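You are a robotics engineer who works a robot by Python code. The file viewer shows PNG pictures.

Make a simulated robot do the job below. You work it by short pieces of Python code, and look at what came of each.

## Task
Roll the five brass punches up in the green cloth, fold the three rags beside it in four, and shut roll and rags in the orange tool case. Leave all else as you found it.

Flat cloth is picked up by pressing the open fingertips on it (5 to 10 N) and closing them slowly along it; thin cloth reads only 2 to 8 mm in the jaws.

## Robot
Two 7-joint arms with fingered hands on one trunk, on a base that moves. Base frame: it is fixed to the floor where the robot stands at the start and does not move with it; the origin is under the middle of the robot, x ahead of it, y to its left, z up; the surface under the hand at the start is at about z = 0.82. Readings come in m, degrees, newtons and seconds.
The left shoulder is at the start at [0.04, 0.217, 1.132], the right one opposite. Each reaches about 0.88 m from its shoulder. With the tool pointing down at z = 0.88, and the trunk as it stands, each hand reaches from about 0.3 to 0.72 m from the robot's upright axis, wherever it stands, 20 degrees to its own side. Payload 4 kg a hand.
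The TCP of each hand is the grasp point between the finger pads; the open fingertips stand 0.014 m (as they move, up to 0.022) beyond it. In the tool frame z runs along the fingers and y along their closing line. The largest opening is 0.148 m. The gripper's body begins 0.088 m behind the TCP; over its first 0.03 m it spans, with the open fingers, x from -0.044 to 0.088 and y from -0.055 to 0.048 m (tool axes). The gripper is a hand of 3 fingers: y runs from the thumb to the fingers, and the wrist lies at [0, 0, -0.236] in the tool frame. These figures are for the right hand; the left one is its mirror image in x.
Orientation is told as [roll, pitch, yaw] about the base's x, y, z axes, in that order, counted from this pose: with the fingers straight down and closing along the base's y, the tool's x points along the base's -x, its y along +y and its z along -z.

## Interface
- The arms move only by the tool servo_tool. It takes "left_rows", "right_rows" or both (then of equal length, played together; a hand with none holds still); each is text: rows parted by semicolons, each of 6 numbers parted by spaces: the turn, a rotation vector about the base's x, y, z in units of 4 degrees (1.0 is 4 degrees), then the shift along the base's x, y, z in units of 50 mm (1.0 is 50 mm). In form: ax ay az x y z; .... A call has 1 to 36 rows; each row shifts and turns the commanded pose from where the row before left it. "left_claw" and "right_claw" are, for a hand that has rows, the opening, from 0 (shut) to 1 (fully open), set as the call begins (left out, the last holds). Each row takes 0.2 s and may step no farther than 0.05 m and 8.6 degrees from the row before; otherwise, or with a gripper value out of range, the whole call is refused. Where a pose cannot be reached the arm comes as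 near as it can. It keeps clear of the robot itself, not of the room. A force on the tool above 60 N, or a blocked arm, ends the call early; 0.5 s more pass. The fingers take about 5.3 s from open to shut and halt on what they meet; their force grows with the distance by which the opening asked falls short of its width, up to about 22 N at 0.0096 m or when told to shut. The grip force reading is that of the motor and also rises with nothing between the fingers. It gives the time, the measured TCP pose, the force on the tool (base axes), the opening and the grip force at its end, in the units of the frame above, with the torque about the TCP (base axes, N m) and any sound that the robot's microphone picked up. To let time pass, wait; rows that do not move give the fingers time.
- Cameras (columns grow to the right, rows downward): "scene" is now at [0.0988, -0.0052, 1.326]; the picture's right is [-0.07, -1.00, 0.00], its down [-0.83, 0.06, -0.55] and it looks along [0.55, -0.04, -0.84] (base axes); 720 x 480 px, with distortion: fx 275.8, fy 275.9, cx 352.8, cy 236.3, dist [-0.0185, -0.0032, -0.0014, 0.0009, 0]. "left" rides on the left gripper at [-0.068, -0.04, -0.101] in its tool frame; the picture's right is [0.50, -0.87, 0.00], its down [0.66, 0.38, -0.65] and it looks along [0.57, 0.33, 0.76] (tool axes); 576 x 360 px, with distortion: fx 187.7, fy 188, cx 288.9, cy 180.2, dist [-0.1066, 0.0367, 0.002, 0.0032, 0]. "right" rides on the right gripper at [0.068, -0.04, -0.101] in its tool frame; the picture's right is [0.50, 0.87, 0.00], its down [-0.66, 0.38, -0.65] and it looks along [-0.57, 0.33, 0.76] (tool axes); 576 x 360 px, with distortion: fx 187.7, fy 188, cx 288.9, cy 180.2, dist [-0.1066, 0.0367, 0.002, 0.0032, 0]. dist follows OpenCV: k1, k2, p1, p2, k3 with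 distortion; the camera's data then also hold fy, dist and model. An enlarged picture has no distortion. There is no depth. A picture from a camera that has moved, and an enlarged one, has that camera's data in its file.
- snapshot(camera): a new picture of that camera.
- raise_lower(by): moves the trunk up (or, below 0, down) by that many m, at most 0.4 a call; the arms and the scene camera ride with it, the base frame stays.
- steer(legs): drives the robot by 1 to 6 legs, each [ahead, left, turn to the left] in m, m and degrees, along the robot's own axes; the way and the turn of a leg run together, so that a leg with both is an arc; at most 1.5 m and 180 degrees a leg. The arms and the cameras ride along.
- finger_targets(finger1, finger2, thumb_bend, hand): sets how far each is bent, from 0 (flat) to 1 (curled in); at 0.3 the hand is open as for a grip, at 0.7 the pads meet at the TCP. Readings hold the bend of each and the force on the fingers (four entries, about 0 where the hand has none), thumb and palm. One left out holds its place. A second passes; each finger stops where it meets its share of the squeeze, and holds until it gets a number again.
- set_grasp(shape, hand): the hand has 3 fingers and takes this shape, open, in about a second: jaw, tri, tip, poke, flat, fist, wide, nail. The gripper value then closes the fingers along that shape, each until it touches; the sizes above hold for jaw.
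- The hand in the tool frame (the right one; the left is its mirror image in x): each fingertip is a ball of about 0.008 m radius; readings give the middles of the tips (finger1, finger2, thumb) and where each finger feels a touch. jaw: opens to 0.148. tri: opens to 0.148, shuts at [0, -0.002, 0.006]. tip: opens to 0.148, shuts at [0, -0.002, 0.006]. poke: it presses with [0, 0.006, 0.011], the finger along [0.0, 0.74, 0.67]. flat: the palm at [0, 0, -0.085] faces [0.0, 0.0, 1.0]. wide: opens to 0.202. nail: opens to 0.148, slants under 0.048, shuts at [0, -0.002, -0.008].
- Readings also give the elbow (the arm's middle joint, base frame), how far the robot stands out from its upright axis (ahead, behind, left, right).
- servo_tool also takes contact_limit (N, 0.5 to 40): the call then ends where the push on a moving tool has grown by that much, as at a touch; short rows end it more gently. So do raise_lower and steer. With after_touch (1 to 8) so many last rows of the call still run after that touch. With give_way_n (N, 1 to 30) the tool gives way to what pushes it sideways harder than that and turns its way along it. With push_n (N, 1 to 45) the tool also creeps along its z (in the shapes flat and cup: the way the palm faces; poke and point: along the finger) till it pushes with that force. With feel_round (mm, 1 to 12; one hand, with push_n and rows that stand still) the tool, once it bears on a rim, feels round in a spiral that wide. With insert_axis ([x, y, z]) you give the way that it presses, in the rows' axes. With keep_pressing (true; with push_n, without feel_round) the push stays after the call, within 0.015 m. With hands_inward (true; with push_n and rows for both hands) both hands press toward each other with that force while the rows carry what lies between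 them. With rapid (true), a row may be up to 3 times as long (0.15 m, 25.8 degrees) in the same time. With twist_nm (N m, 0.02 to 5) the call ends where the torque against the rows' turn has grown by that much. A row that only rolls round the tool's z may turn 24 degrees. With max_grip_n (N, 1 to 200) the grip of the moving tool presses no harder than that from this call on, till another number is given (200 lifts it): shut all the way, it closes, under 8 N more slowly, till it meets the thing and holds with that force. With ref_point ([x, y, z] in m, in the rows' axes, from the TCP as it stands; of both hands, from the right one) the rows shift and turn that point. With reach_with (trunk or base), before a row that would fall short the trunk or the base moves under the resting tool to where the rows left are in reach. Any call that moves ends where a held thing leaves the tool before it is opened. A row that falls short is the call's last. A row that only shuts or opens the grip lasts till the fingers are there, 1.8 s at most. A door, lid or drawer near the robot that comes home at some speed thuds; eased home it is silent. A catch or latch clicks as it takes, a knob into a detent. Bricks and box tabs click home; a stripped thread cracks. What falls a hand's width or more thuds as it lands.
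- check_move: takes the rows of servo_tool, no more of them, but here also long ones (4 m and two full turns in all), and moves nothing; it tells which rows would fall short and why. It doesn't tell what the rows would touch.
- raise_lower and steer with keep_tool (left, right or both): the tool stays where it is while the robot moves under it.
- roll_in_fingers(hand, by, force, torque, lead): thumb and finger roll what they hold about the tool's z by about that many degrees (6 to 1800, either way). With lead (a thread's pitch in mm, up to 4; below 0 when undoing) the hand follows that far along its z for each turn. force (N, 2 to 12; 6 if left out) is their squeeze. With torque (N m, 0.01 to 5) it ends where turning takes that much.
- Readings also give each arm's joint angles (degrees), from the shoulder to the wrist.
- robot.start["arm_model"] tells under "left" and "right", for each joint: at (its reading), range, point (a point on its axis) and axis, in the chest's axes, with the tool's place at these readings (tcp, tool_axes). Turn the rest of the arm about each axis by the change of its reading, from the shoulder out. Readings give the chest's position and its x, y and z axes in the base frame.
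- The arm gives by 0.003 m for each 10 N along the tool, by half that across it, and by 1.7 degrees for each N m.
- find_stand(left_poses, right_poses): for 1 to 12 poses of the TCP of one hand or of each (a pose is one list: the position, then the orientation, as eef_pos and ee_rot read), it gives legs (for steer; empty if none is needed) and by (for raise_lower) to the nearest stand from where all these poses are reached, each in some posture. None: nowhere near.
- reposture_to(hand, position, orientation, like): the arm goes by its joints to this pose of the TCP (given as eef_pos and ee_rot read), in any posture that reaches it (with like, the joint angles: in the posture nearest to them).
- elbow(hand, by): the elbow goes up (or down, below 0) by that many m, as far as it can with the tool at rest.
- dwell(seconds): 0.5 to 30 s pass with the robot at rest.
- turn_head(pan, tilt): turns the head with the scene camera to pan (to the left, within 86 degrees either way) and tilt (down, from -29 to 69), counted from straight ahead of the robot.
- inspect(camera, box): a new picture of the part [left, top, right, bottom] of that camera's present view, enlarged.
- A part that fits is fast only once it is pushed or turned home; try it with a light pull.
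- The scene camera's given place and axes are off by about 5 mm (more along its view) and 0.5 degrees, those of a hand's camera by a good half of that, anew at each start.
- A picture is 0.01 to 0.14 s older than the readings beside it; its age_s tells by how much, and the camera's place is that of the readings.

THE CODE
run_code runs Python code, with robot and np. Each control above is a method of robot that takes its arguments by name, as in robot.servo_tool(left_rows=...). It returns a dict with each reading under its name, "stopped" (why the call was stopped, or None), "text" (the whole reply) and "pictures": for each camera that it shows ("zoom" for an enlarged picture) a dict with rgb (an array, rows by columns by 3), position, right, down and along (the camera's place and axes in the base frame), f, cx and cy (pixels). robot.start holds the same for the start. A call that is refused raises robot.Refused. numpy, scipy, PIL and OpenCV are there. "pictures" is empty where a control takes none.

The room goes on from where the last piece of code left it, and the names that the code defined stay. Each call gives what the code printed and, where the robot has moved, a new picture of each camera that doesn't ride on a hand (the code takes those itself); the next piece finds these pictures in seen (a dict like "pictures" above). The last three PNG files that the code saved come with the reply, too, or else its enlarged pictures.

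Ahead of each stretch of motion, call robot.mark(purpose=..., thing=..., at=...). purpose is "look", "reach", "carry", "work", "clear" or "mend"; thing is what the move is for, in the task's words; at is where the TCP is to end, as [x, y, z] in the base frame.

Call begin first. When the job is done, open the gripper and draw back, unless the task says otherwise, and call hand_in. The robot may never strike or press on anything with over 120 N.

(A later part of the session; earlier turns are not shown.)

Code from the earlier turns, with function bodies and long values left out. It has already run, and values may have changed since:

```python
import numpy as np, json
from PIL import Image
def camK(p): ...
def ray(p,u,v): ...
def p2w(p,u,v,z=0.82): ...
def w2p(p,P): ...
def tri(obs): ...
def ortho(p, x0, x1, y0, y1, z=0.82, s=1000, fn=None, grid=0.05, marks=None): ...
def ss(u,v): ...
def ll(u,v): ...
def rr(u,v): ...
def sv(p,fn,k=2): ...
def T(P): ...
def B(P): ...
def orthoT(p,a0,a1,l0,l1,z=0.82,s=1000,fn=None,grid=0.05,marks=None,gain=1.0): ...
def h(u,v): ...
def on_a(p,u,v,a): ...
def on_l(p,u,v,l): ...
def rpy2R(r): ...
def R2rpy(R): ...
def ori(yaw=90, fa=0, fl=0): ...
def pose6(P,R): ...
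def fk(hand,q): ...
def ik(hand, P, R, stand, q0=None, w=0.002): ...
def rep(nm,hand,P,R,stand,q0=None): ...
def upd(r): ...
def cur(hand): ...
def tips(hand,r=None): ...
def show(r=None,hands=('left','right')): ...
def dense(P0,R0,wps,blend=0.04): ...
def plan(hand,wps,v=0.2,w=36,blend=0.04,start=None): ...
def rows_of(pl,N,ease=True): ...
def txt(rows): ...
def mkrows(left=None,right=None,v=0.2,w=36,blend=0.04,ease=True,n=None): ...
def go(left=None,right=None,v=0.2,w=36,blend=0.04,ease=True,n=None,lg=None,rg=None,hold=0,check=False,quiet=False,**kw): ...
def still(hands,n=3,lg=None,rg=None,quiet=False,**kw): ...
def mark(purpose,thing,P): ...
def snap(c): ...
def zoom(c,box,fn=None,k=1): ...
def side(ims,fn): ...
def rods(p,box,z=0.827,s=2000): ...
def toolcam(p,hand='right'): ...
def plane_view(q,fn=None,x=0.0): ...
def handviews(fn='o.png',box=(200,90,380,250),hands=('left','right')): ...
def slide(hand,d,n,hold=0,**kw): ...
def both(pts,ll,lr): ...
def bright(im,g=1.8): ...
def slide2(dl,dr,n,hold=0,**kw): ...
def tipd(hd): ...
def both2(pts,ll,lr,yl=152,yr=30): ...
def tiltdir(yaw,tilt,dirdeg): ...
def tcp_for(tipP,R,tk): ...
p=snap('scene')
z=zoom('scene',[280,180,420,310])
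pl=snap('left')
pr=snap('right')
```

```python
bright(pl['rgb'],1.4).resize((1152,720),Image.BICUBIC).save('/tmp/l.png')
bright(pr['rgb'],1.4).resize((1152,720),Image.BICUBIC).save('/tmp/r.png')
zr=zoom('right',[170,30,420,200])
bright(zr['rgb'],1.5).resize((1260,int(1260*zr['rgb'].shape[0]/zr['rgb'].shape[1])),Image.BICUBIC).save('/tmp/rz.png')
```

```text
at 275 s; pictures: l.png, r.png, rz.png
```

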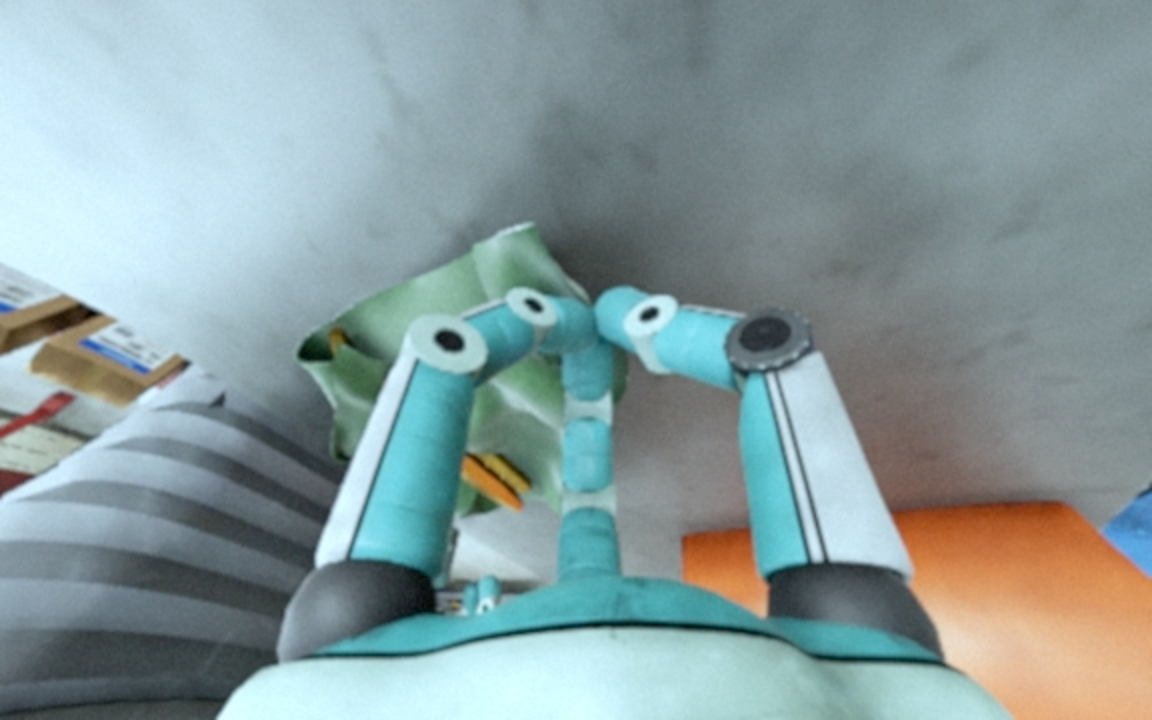

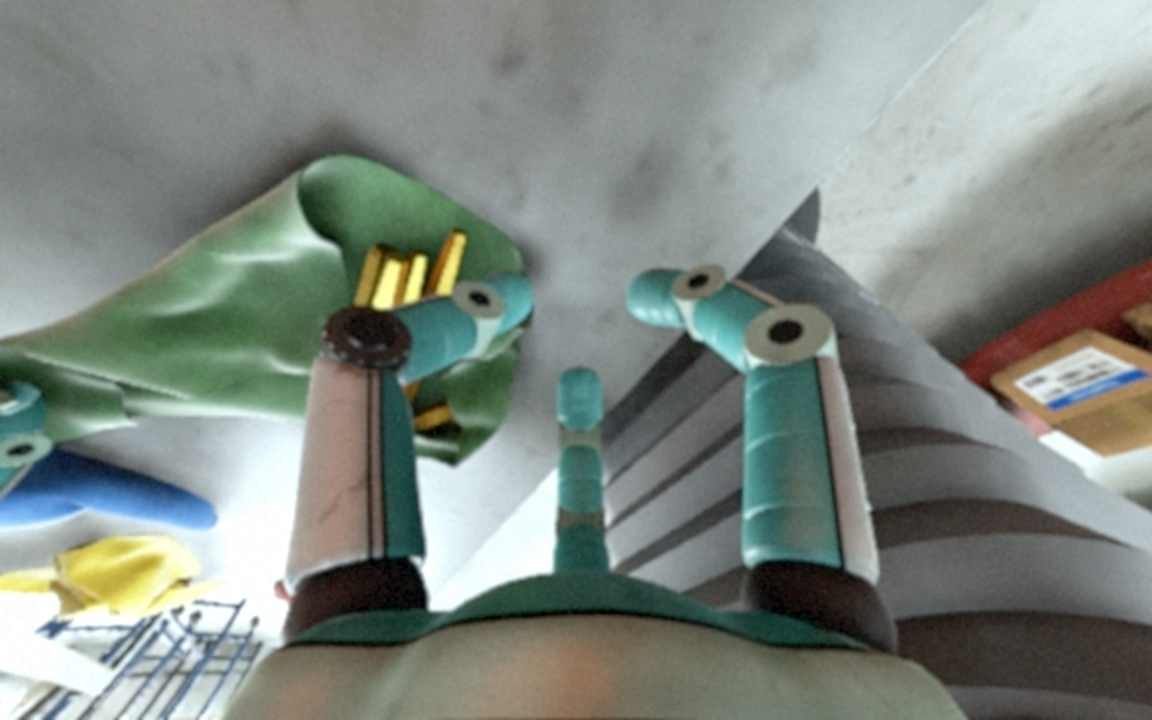

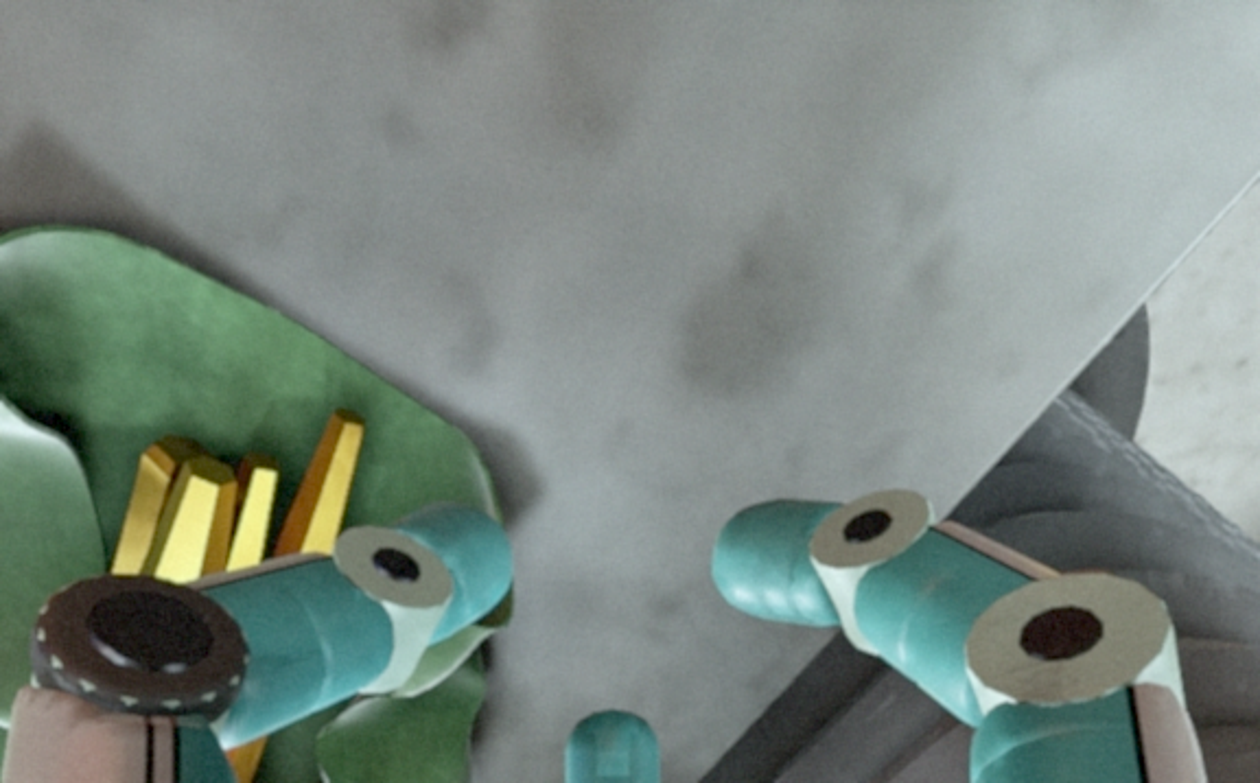

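```python
mark('mend','green cloth',(0.525,0.005,0.84))
L=[((0.628,0.097,0.858),ori(90,-8,-15))]
R=[((0.47,-0.04,0.905),ori(84)),((0.525,0.005,0.875),ori(80))]
c=go(left=L,right=R,check=True)
if 'short' not in c['text'] or 'no row' in c['text'].lower():
    go(left=L,right=R,rg=0.044,v=0.15)
    print(tips('right').round(3))
    z=zoom('scene',[280,160,420,290])
    orthoT(z,0.36,0.70,-0.16,0.18,z=0.83,s=2500,fn='/tmp/o.png',grid=0.05,gain=1.5,marks=tips('right'))
    zr=zoom('right',[170,60,410,240]); bright(zr['rgb'],1.4).resize((1100,int(1100*zr['rgb'].shape[0]/zr['rgb'].shape[1])),Image.BICUBIC).save('/tmp/rz.png')
    orthoT(zr,0.44,0.62,-0.09,0.09,z=0.83,s=4000,fn='/tmp/o2.png',grid=0.02,gain=1.4,marks=tips('right'))
```

```text
check 7 every row is in reach
left fingertips at the last pose, as now bent (base frame): [[0.569, 0.277, 0.856], [0.571, 0.268, 0.859], [0.583, 0.276, 0.853]]
right fingertips at the last pose, as now bent (base frame): [[0.49, 0.131, 0.869], [0.484, 0.179, 0.869], [0.529, 0.16, 0.869]]
t=276.8 stopped=None base [0.0339, 0.0059, 17.0] chest z 1.1297
  left P [0.6285 0.0977 0.8584] rpy [ 8.4 14.9 91.1] F [-0.7 -0.9  0.9] gap 0.0132 grip 22.3 jaw ff [0.0, 0.0, 0.1, 0.0, 0.1] q [86, 20, -91, 61, -106, 100, 8]
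  right P [0.5254 0.0056 0.8753] rpy [ 0.   0.1 80.2] F [-0.3 -0.3  0. ] gap 0.0431 grip 0.0 jaw ff [0.1, 0.1, 0.1, 0.0, 0.0] q [94, 11, -99, 90, -116, 98, 59]
  * left joints allow a turn about the tool's z of: [180.0, -170.0] | right joints allow a turn about the tool's z of: [140.0, -230.0]
  wall 15s rows 8
[[ 0.506 -0.018  0.87 ]
 [ 0.515  0.034  0.869]
 [ 0.555  0.001  0.87 ]]
at 277 s; pictures: scene, o.png, rz.png, o2.png
```

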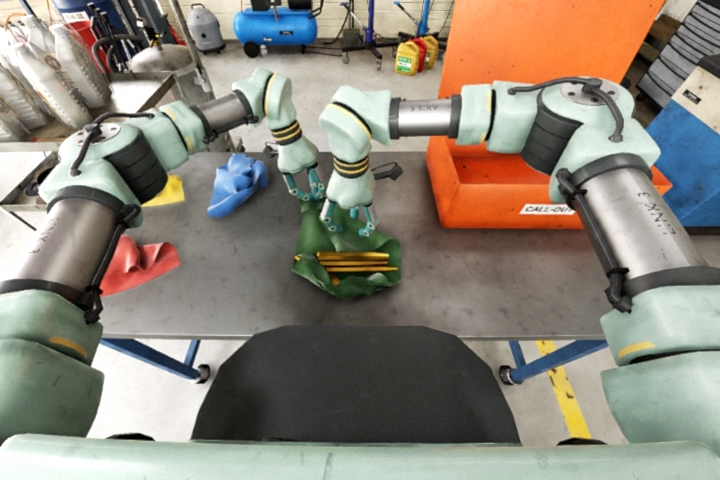

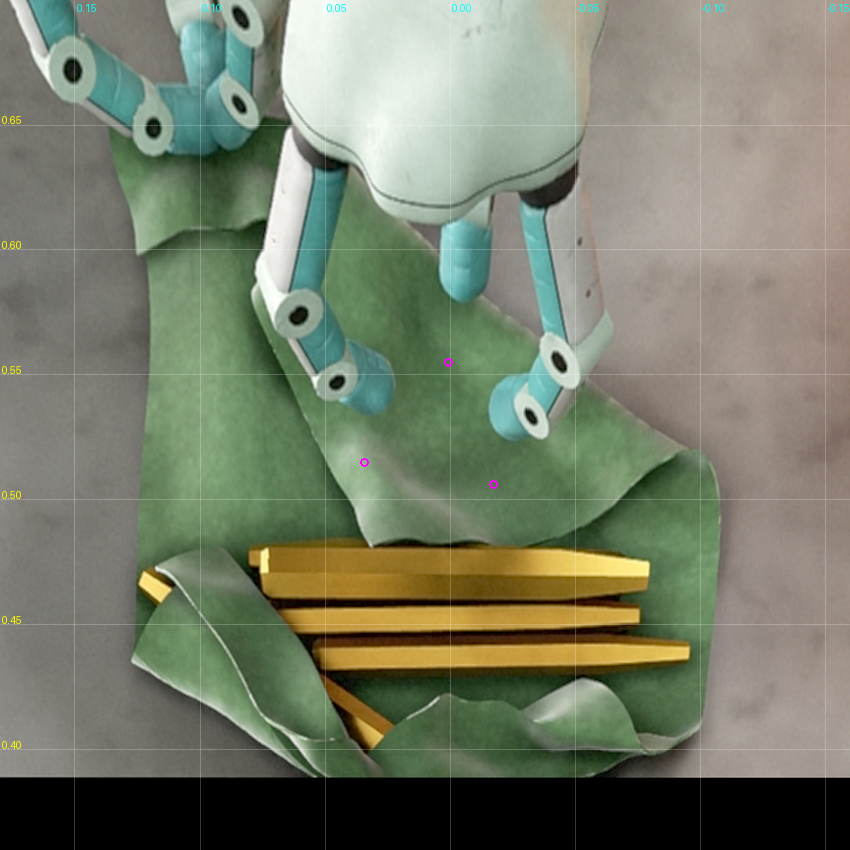

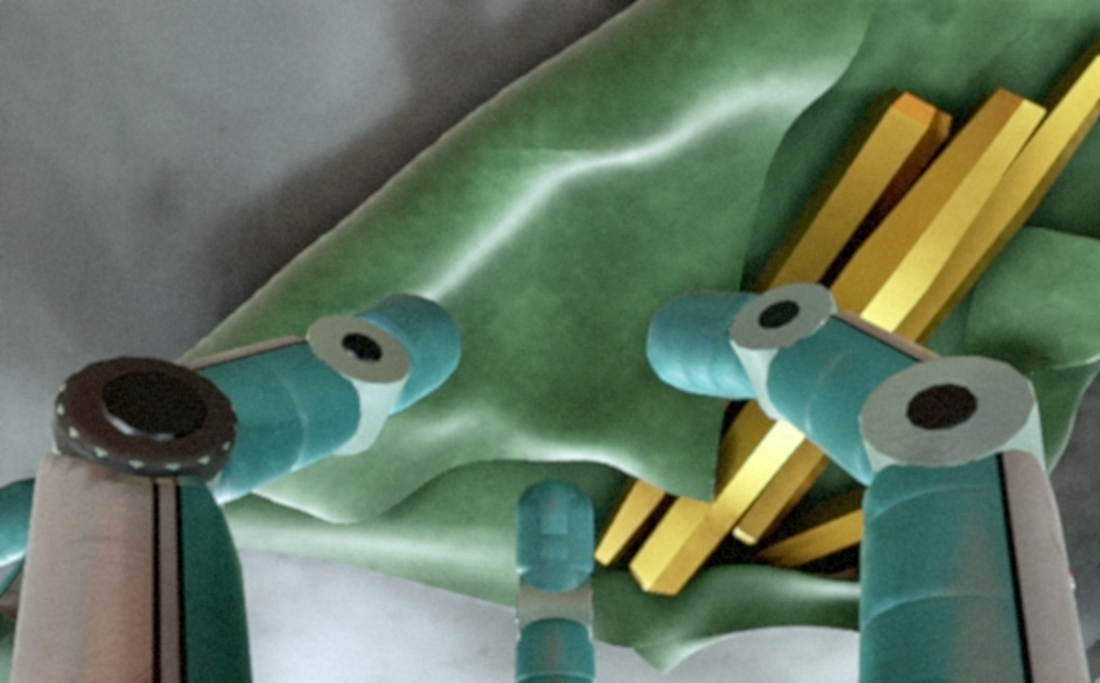

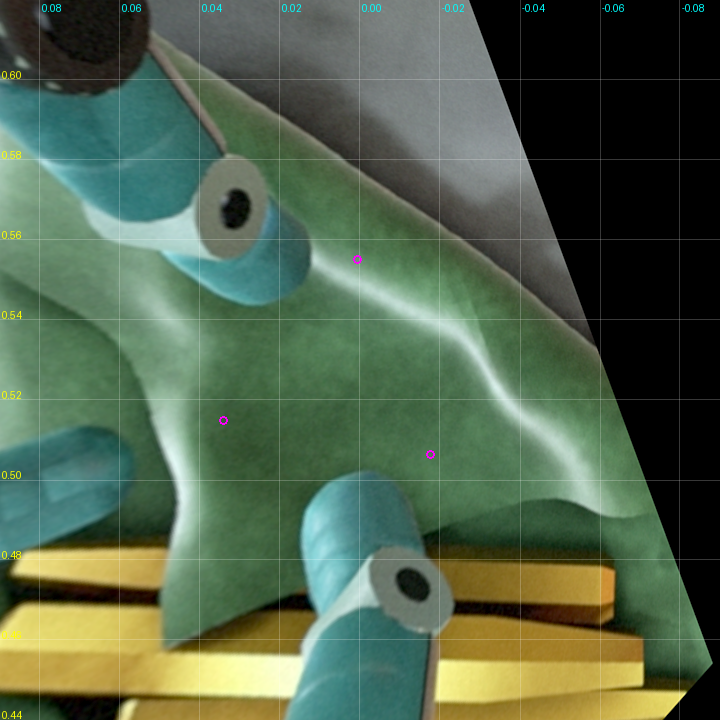

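```python
go(right=[((0.522,0.003,0.840),ori(80))],v=0.1,contact_limit=6)
still('right',3,push_n=7)
slide('right',(0.008,-0.006,0),8,5,right_claw=0,push_n=7)
print(tipd('right'))
z=zoom('scene',[280,160,420,290],'/tmp/z.png')
zr=zoom('right',[170,60,410,240]); bright(zr['rgb'],1.4).resize((1100,int(1100*zr['rgb'].shape[0]/zr['rgb'].shape[1])),Image.BICUBIC).save('/tmp/rz.png')
```

```text
t=278.7 stopped=None base [0.034, 0.0059, 17.0] chest z 1.1297
  right P [0.5212 0.0034 0.84  ] rpy [ 0.   0.  80.2] F [ 0.  -0.5  0.4] gap 0.0431 grip 0.0 jaw ff [0.1, 0.0, 0.1, 0.0, 0.0] q [91, 11, -101, 91, -118, 95, 61]
  * right joints allow a turn about the tool's z of: [140.0, -230.0]
  wall 12s rows 3
t=279.6 stopped=None base [0.034, 0.0059, 17.0] chest z 1.1298
  right P [0.5212 0.0037 0.8363] rpy [-0.1  0.  80.2] F [-0.4 -0.6  7.8] gap 0.0438 grip 0.2 jaw ff [0.0, 0.0, 0.0, 0.0, 0.1] q [90, 11, -101, 91, -118, 95, 61]
  * right joints allow a turn about the tool's z of: [140.0, -230.0]
t=282.3 stopped=None base [0.034, 0.0059, 17.0] chest z 1.1297
  right P [ 0.5299 -0.0013  0.8369] rpy [-0.1 -0.1 80.2] F [0.7 1.3 6. ] gap 0.0 grip 22.1 jaw ff [0.0, 0.1, 0.1, 0.1, 0.1] q [90, 12, -101, 90, -118, 94, 59]
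  * right joints allow a turn about the tool's z of: [140.0, -230.0]
right tip dist [0.0214, 0.0161, 0.0169] mid [ 0.5267 -0.001   0.8314]
None
at 282 s; pictures: scene, z.png, rz.png
```

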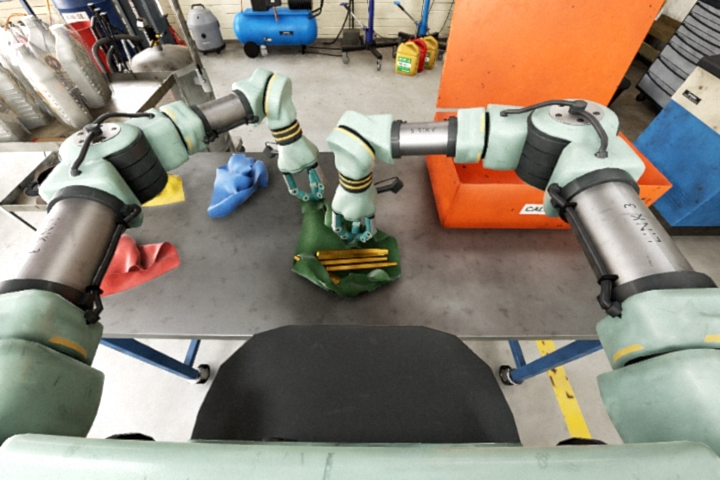

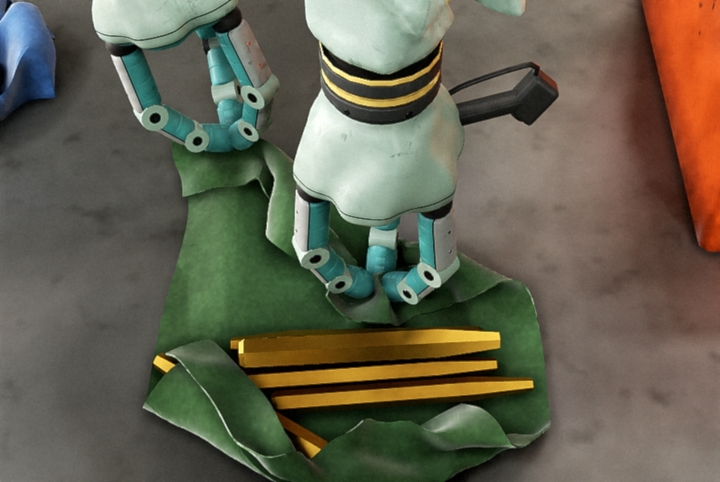

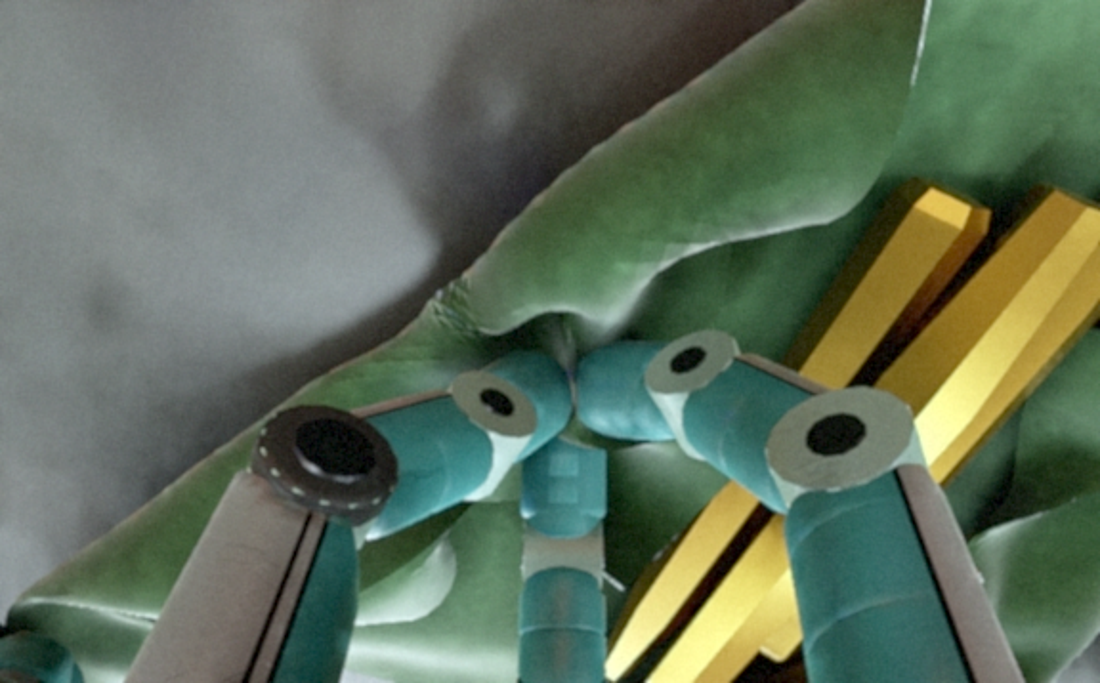

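```python
mark('mend','green cloth',(0.62,-0.09,0.87))
go(right=[((0.54,-0.012,0.875),ori(82)),((0.575,-0.06,0.89),ori(86,-4))],left=[((0.628,0.097,0.862),ori(90,-6,-4))],v=0.1)
tipd('right')
z=zoom('scene',[270,160,430,300],'/tmp/z.png')
zr=zoom('right',[150,60,430,260]); bright(zr['rgb'],1.4).resize((1100,int(1100*zr['rgb'].shape[0]/zr['rgb'].shape[1])),Image.BICUBIC).save('/tmp/rz.png')
```

```text
t=284.2 stopped=None base [0.0339, 0.0059, 17.0] chest z 1.1297
  left P [0.6265 0.093  0.8628] rpy [ 6.2  4.5 89.8] F [-4.1 -8.6  2.5] gap 0.0128 grip 22.0 jaw ff [0.0, 0.0, 0.1, 0.1, 0.0] q [90, 16, -97, 62, -111, 103, 13]
  right P [ 0.5753 -0.0591  0.8863] rpy [ 3.7 -0.3 85.9] F [ 2.4  8.7 -2. ] gap 0.0 grip 22.2 jaw ff [0.0, 0.1, 0.0, 0.1, 0.0] q [96, 16, -102, 80, -109, 99, 36]
  * left joints allow a turn about the tool's z of: [180.0, -180.0] | right joints allow a turn about the tool's z of: [160.0, -200.0]
  wall 15s rows 7
right tip dist [0.02, 0.0161, 0.0154] mid [ 0.5718 -0.0595  0.8807]
at 284 s; pictures: scene, z.png, rz.png
```

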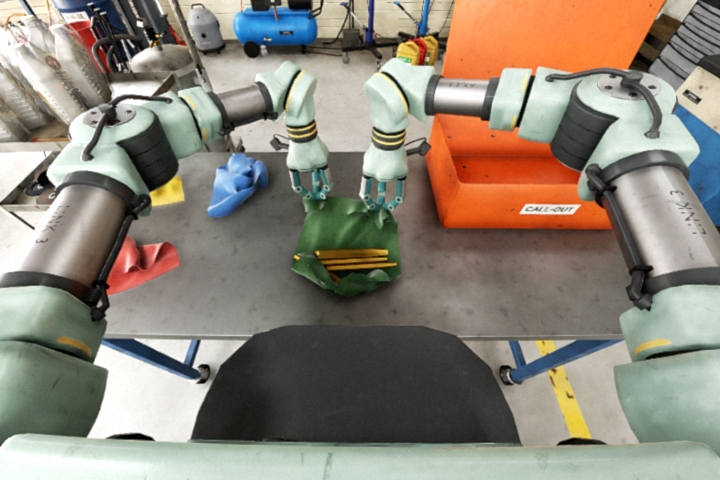

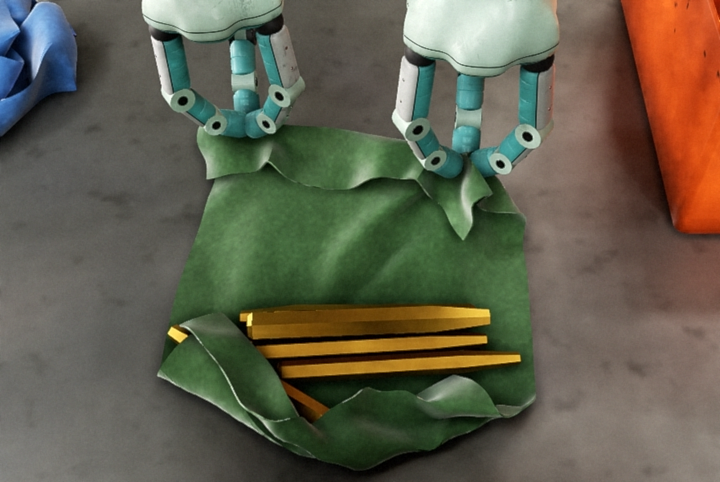

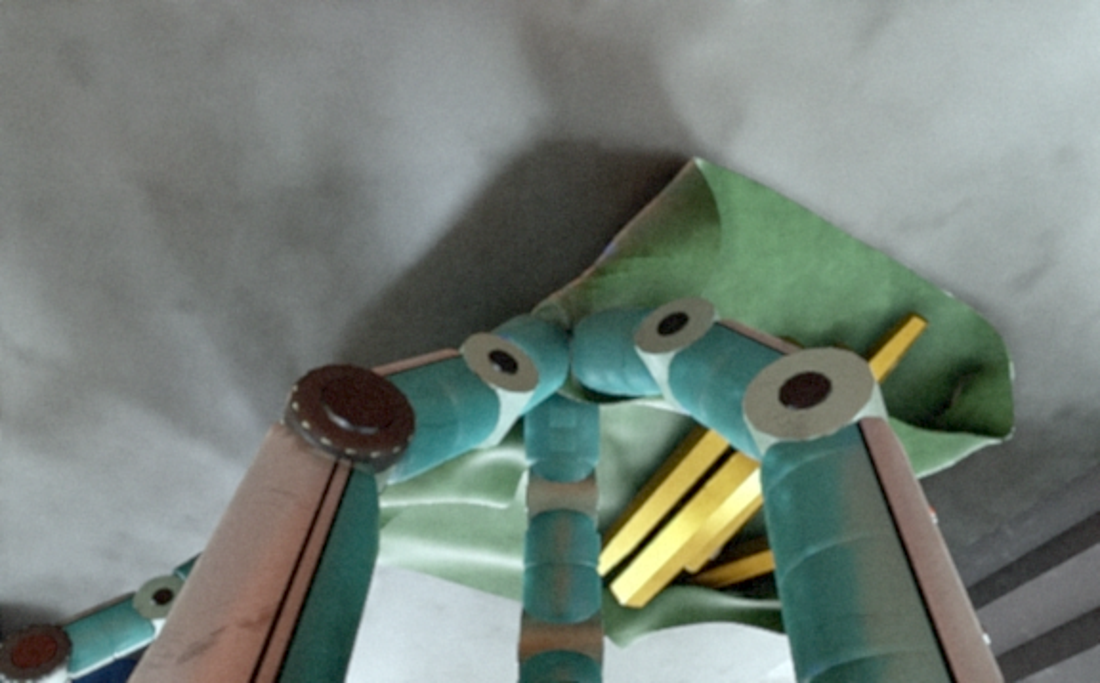

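```python
mark('mend','green cloth',(0.655,-0.058,0.843))
go(right=[((0.615,-0.054,0.868),ori(88,0)),((0.655,-0.056,0.844),ori(89,4))],left=[((0.638,0.090,0.858),ori(90,0)),((0.672,0.089,0.844),ori(90,4))],v=0.07)
z=zoom('scene',[270,160,430,300],'/tmp/z.png')
orthoT(z,0.36,0.74,-0.16,0.18,z=0.83,s=2500,fn='/tmp/o.png',grid=0.05,gain=1.5)
```

```text
t=286.4 stopped=None base [0.034, 0.0059, 17.0] chest z 1.1297
  left P [0.6734 0.0924 0.8431] rpy [-4.2 -0.3 90.3] F [-0.2 -1.3 -0.2] gap 0.0126 grip 21.8 jaw ff [0.1, 0.1, 0.0, 0.1, 0.0] q [89, 13, -98, 58, -118, 95, 18]
  right P [ 0.6539 -0.0579  0.8442] rpy [-3.6  0.4 88.7] F [-1.6  2.   0.7] gap 0.0 grip 22.4 jaw ff [0.0, 0.1, 0.0, 0.0, 0.0] q [92, 10, -104, 62, -112, 91, 26]
  * left joints allow a turn about the tool's z of: [190.0, -170.0] | right joints allow a turn about the tool's z of: [170.0, -200.0]
  wall 17s rows 9
at 286 s; pictures: scene, z.png, o.png
```

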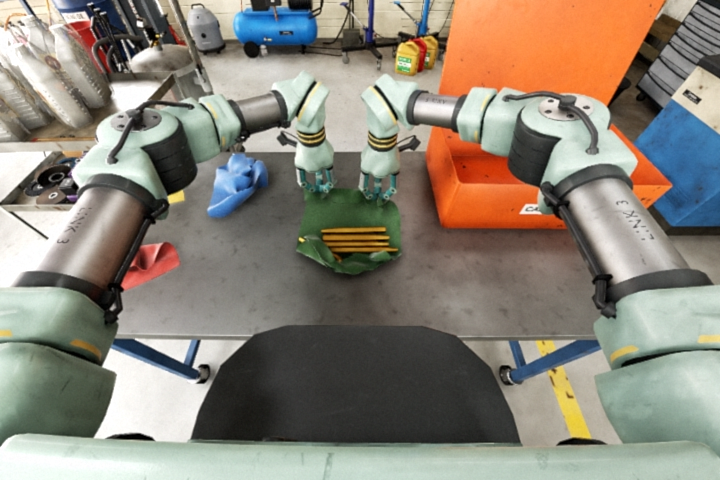

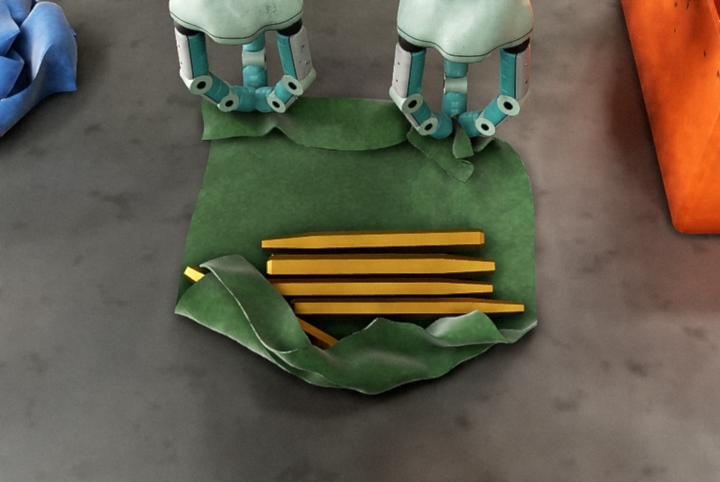

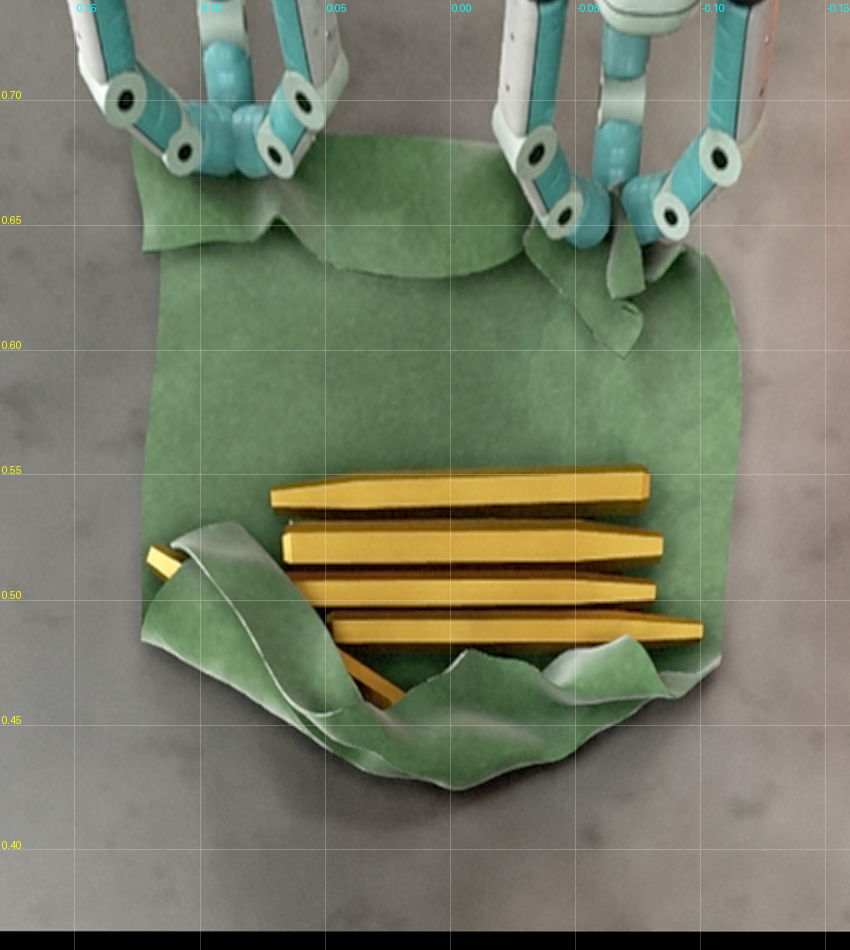

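```python
zs=zoom('scene',[285,215,415,295]); bright(zs['rgb'],1.5).resize((1300,int(1300*zs['rgb'].shape[0]/zs['rgb'].shape[1])),Image.BICUBIC).save('/tmp/zs.png')
mark('clear','green cloth',(0.65,-0.058,0.89))
still(('left','right'),6,lg=0.044,rg=0.044,quiet=True)
mark('mend','green cloth',(0.46,-0.08,0.92))
go(left=[((0.675,0.092,0.89),ori(90,4)),((0.58,0.095,0.925),ori(90)),((0.48,0.10,0.925),ori(90))],
   right=[((0.657,-0.06,0.89),ori(90,4)),((0.57,-0.07,0.925),ori(90)),((0.47,-0.08,0.925),ori(90))],v=0.2)
def hz(c,box=(150,60,430,260),g=1.4,W=1100,fn=None):
    p=zoom(c,list(box)); I=bright(p['rgb'],g).resize((W,int(W*p['rgb'].shape[0]/p['rgb'].shape[1])),Image.BICUBIC)
    I.save(fn or '/tmp/h%s.png'%c[0]); p['k']=W/p['rgb'].shape[1]; return p
zl=hz('left',(150,40,430,240)); zr=hz('right',(150,40,430,240))
```

```text
t=291.3 stopped=None base [0.034, 0.0059, 17.0] chest z 1.1301
  left P [0.4789 0.1005 0.9251] rpy [-0.1  0.1 90. ] F [0.9 0.2 0.3] gap 0.0456 grip 0.1 jaw ff [0.1, 0.1, 0.0, 0.0, 0.1] q [96, 30, -92, 112, -119, 107, 47]
  right P [ 0.4704 -0.0808  0.9253] rpy [-0.2 -0.1 90.1] F [ 0.5 -0.4  0. ] gap 0.045 grip 0.0 jaw ff [0.0, 0.0, 0.0, 0.0, 0.1] q [102, 26, -99, 112, -113, 99, 54]
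  * left joints allow a turn about the tool's z of: [220.0, -150.0] | right joints allow a turn about the tool's z of: [150.0, -230.0]
  wall 7s rows 8
at 291 s; pictures: scene, zs.png, hl.png, hr.png
```

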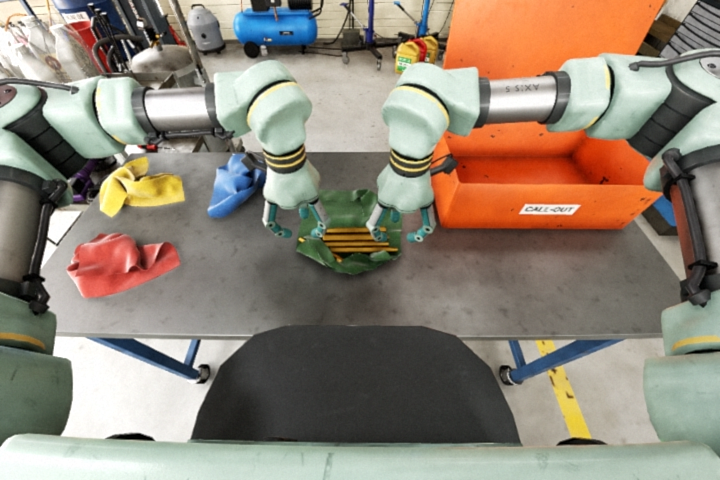

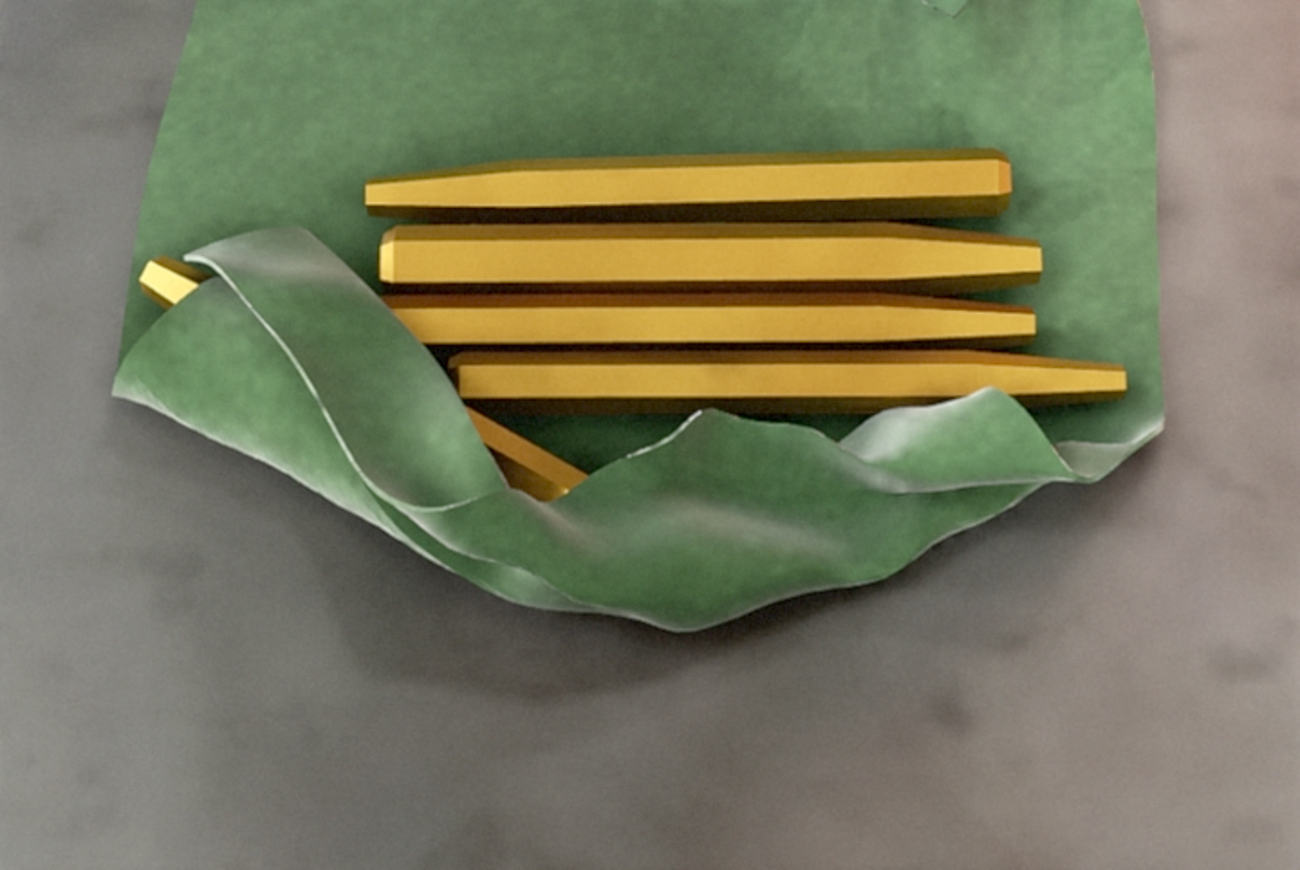

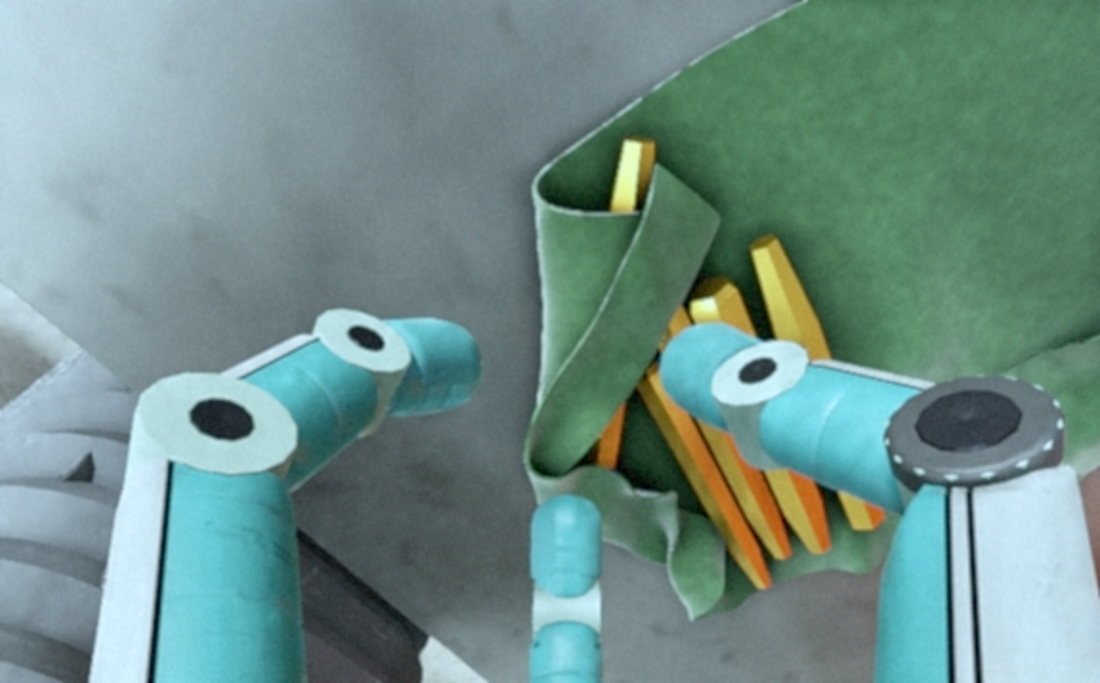

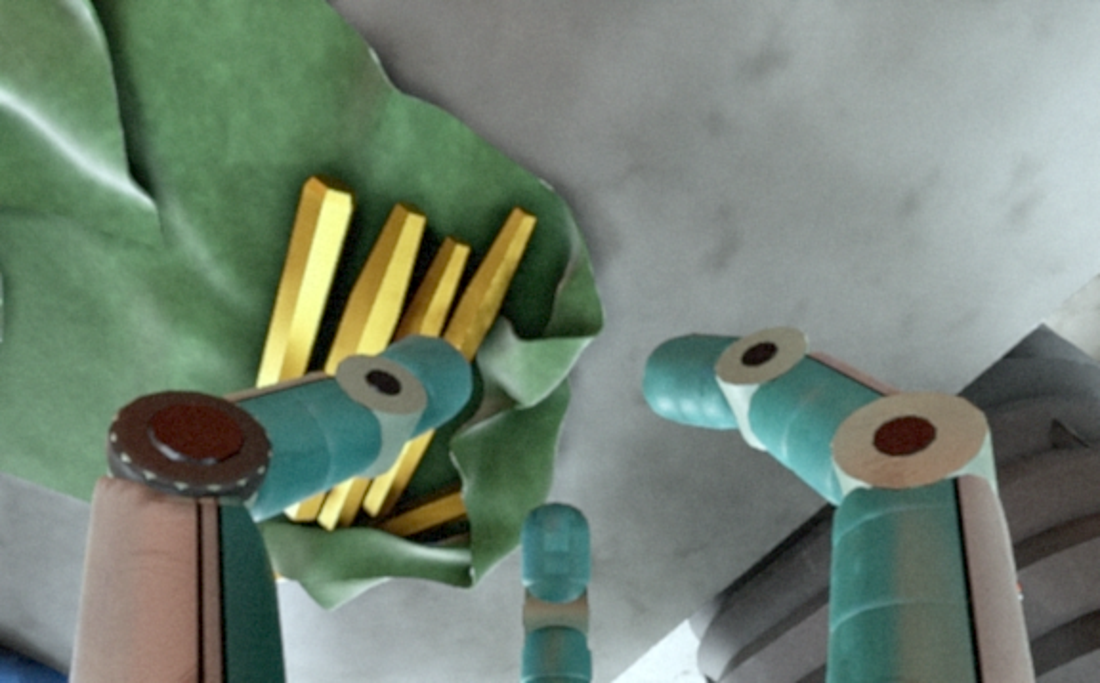

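```python
zs['k']=1300/zs['rgb'].shape[1]
def t2(*pairs):
    A=np.zeros((3,3));b=np.zeros(3);L=[]
    for p,(u,v) in pairs:
        k=p.get('k',1); u=(u+.5)/k-.5; v=(v+.5)/k-.5
        o=np.array(p['position']); d=(u-p['cx'])/p['f']*np.array(p['right'])+(v-p['cy'])/p['f']*np.array(p['down'])+np.array(p['along']); d/=np.linalg.norm(d)
        M=np.eye(3)-np.outer(d,d); A+=M; b+=M@o; L.append((M,o))
    X=np.linalg.solve(A,b); return T(X).round(4),[round(float(np.linalg.norm(M@(X-o))),4) for M,o in L]
def onz(p,u,v,z):
    k=p.get('k',1); u=(u+.5)/k-.5; v=(v+.5)/k-.5
    o=np.array(p['position']); d=(u-p['cx'])/p['f']*np.array(p['right'])+(v-p['cy'])/p['f']*np.array(p['down'])+np.array(p['along'])
    return T(o+d*(z-o[2])/d[2]).round(4)
print('rod5 left end',t2((zs,(148,278)),(zl,(638,142))))
print('corner L',t2((zs,(185,259)),(zl,(657,165))))
print('hem fold end',t2((zs,(300,230)),(zl,(718,218))))
print('side fold',t2((zs,(113,392)),(zl,(533,185))))
print('edge mid',t2((zs,(410,510)),(zl,(528,455)),(zr,(472,585))))
print('mid peak',t2((zs,(705,412)),(zl,(672,495)),(zr,(450,445))))
print('right corner',t2((zs,(1085,480)),(zl,(693,618)),(zr,(590,340))))
print('rod4 right tip',t2((zs,(1127,378)),(zl,(765,586)),(zr,(526,211))))
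print('rod1 left tip',t2((zs,(366,195)),(zl,(764,240))))
print('rod1 right',t2((zs,(1010,178)),(zr,(330,185))))
```

```text
rod5 left end (array([0.5227, 0.1216, 0.8204]), [0.0005, 0.0005])
corner L (array([0.5254, 0.1133, 0.8236]), [0.001, 0.001])
hem fold end (array([0.5367, 0.0877, 0.8202]), [0.0008, 0.0008])
side fold (array([0.4892, 0.1265, 0.8215]), [0.0017, 0.0017])
edge mid (array([0.4395, 0.0534, 0.8506]), [0.0009, 0.0031, 0.0035])
mid peak (array([ 0.4761, -0.0059,  0.8357]), [0.0021, 0.0026, 0.0026])
right corner (array([ 0.4544, -0.0812,  0.8453]), [0.0066, 0.0035, 0.006])
rod4 right tip (array([ 0.4913, -0.0984,  0.827 ]), [0.0039, 0.0032, 0.0039])
rod1 left tip (array([0.5479, 0.0728, 0.8195]), [0.0007, 0.0007])
rod1 right (array([ 0.5421, -0.077 ,  0.8367]), [0.0028, 0.0028])
at 291 s; pictures: none, as the robot has not moved
```

```python
a=orthoT(zl,0.41,0.57,-0.01,0.15,z=0.842,s=3500,grid=0.02,gain=1.4,marks=[(0.492,0.073)])
b=orthoT(zs,0.41,0.57,-0.01,0.15,z=0.842,s=3500,grid=0.02,gain=1.4,marks=[(0.492,0.073)])
side([a,b],'/tmp/o.png')
pr=snap('right'); pl=snap('left')
a=orthoT(pl,0.41,0.71,-0.02,0.16,z=0.824,s=2500,grid=0.02,gain=1.4)
b=orthoT(pr,0.41,0.71,-0.16,0.02,z=0.824,s=2500,grid=0.02,gain=1.4)
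side([a,b],'/tmp/o2.png')
```

```text
at 291 s; pictures: o.png, o2.png
```

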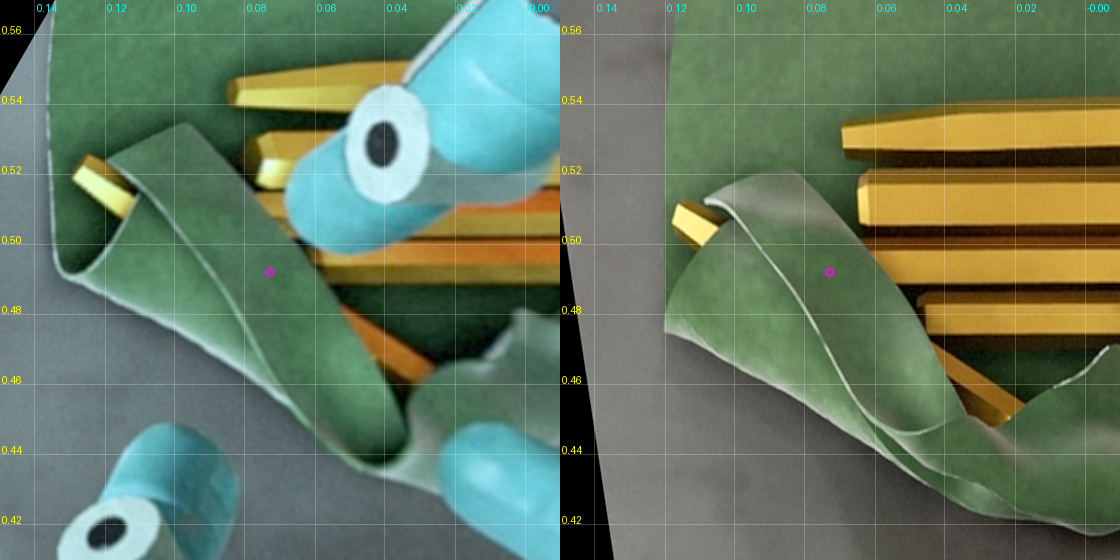

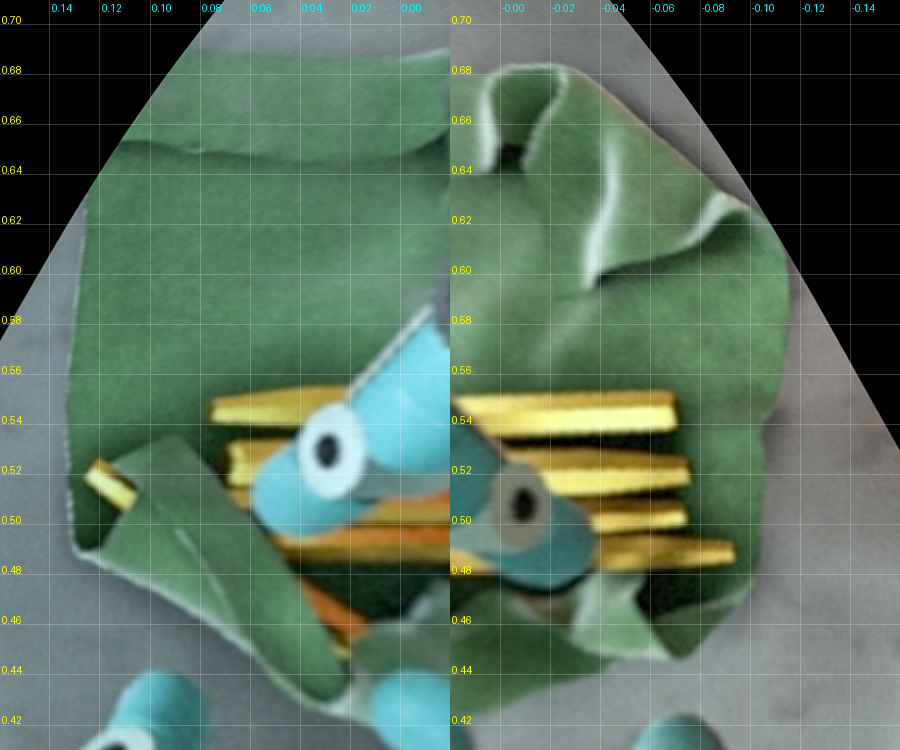

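```python
def thumb_tcp(tip,R,g): return np.array(tip)-R@np.array([0,-(0.008+g/2),0.006])
Rl=ori(90,-15)
g=0.07
P0=thumb_tcp((0.495,0.077,0.872),Rl,g); print(P0)
mark('mend','green cloth',P0)
go(left=[(P0,Rl)],lg=g,v=0.1,hold=2)
print(tips('left').round(4))
th=tips('left')[2]
P1=cur('left')[0]+np.array([0.494,0.077,0.842])-th
go(left=[(P1,Rl)],v=0.02,contact_limit=3)
print(tips('left').round(4))
zl=hz('left',(150,40,430,240))
z=zoom('scene',[270,190,420,310],'/tmp/z.png')
```

```text
[0.455  0.077  0.8889]
t=293.0 stopped=None base [0.034, 0.0059, 17.0] chest z 1.1301
  left P [0.4552 0.0764 0.8892] rpy [14.8  0.  90. ] F [0.2 0.1 1. ] gap 0.0705 grip 0.1 jaw ff [0.1, 0.1, 0.1, 0.0, 0.0] q [91, 25, -94, 102, -111, 110, 41]
  * left joints allow a turn about the tool's z of: [210.0, -160.0]
  wall 1s rows 6
[[0.4332 0.1136 0.8892]
 [0.4336 0.0396 0.8889]
 [0.4956 0.0761 0.8718]]
t=295.6 stopped=stopped in row 10 (left hand): the force on the tool changed by as much as was asked; the commanded pose now lies on the row's line, as far along as the tool got base [0.034, 0.0059, 17.0] chest z 1.1301
  left P [0.4547 0.0771 0.863 ] rpy [15.1  0.  90. ] F [0.2 1.3 4.3] gap 0.0689 grip 0.2 jaw ff [0.0, 0.1, 0.1, 0.0, 0.0] q [88, 25, -95, 101, -112, 108, 42]
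  * left joints allow a turn about the tool's z of: [210.0, -160.0] | stopped in row 10 (left hand): the force on the tool changed by as much as was asked; the commanded pose now lies on the row's line, as far along as the tool got
  wall 8s rows 10
[[0.4327 0.1143 0.8631]
 [0.4331 0.0403 0.8628]
 [0.4934 0.0763 0.8462]]
at 296 s; pictures: scene, hl.png, z.png
```

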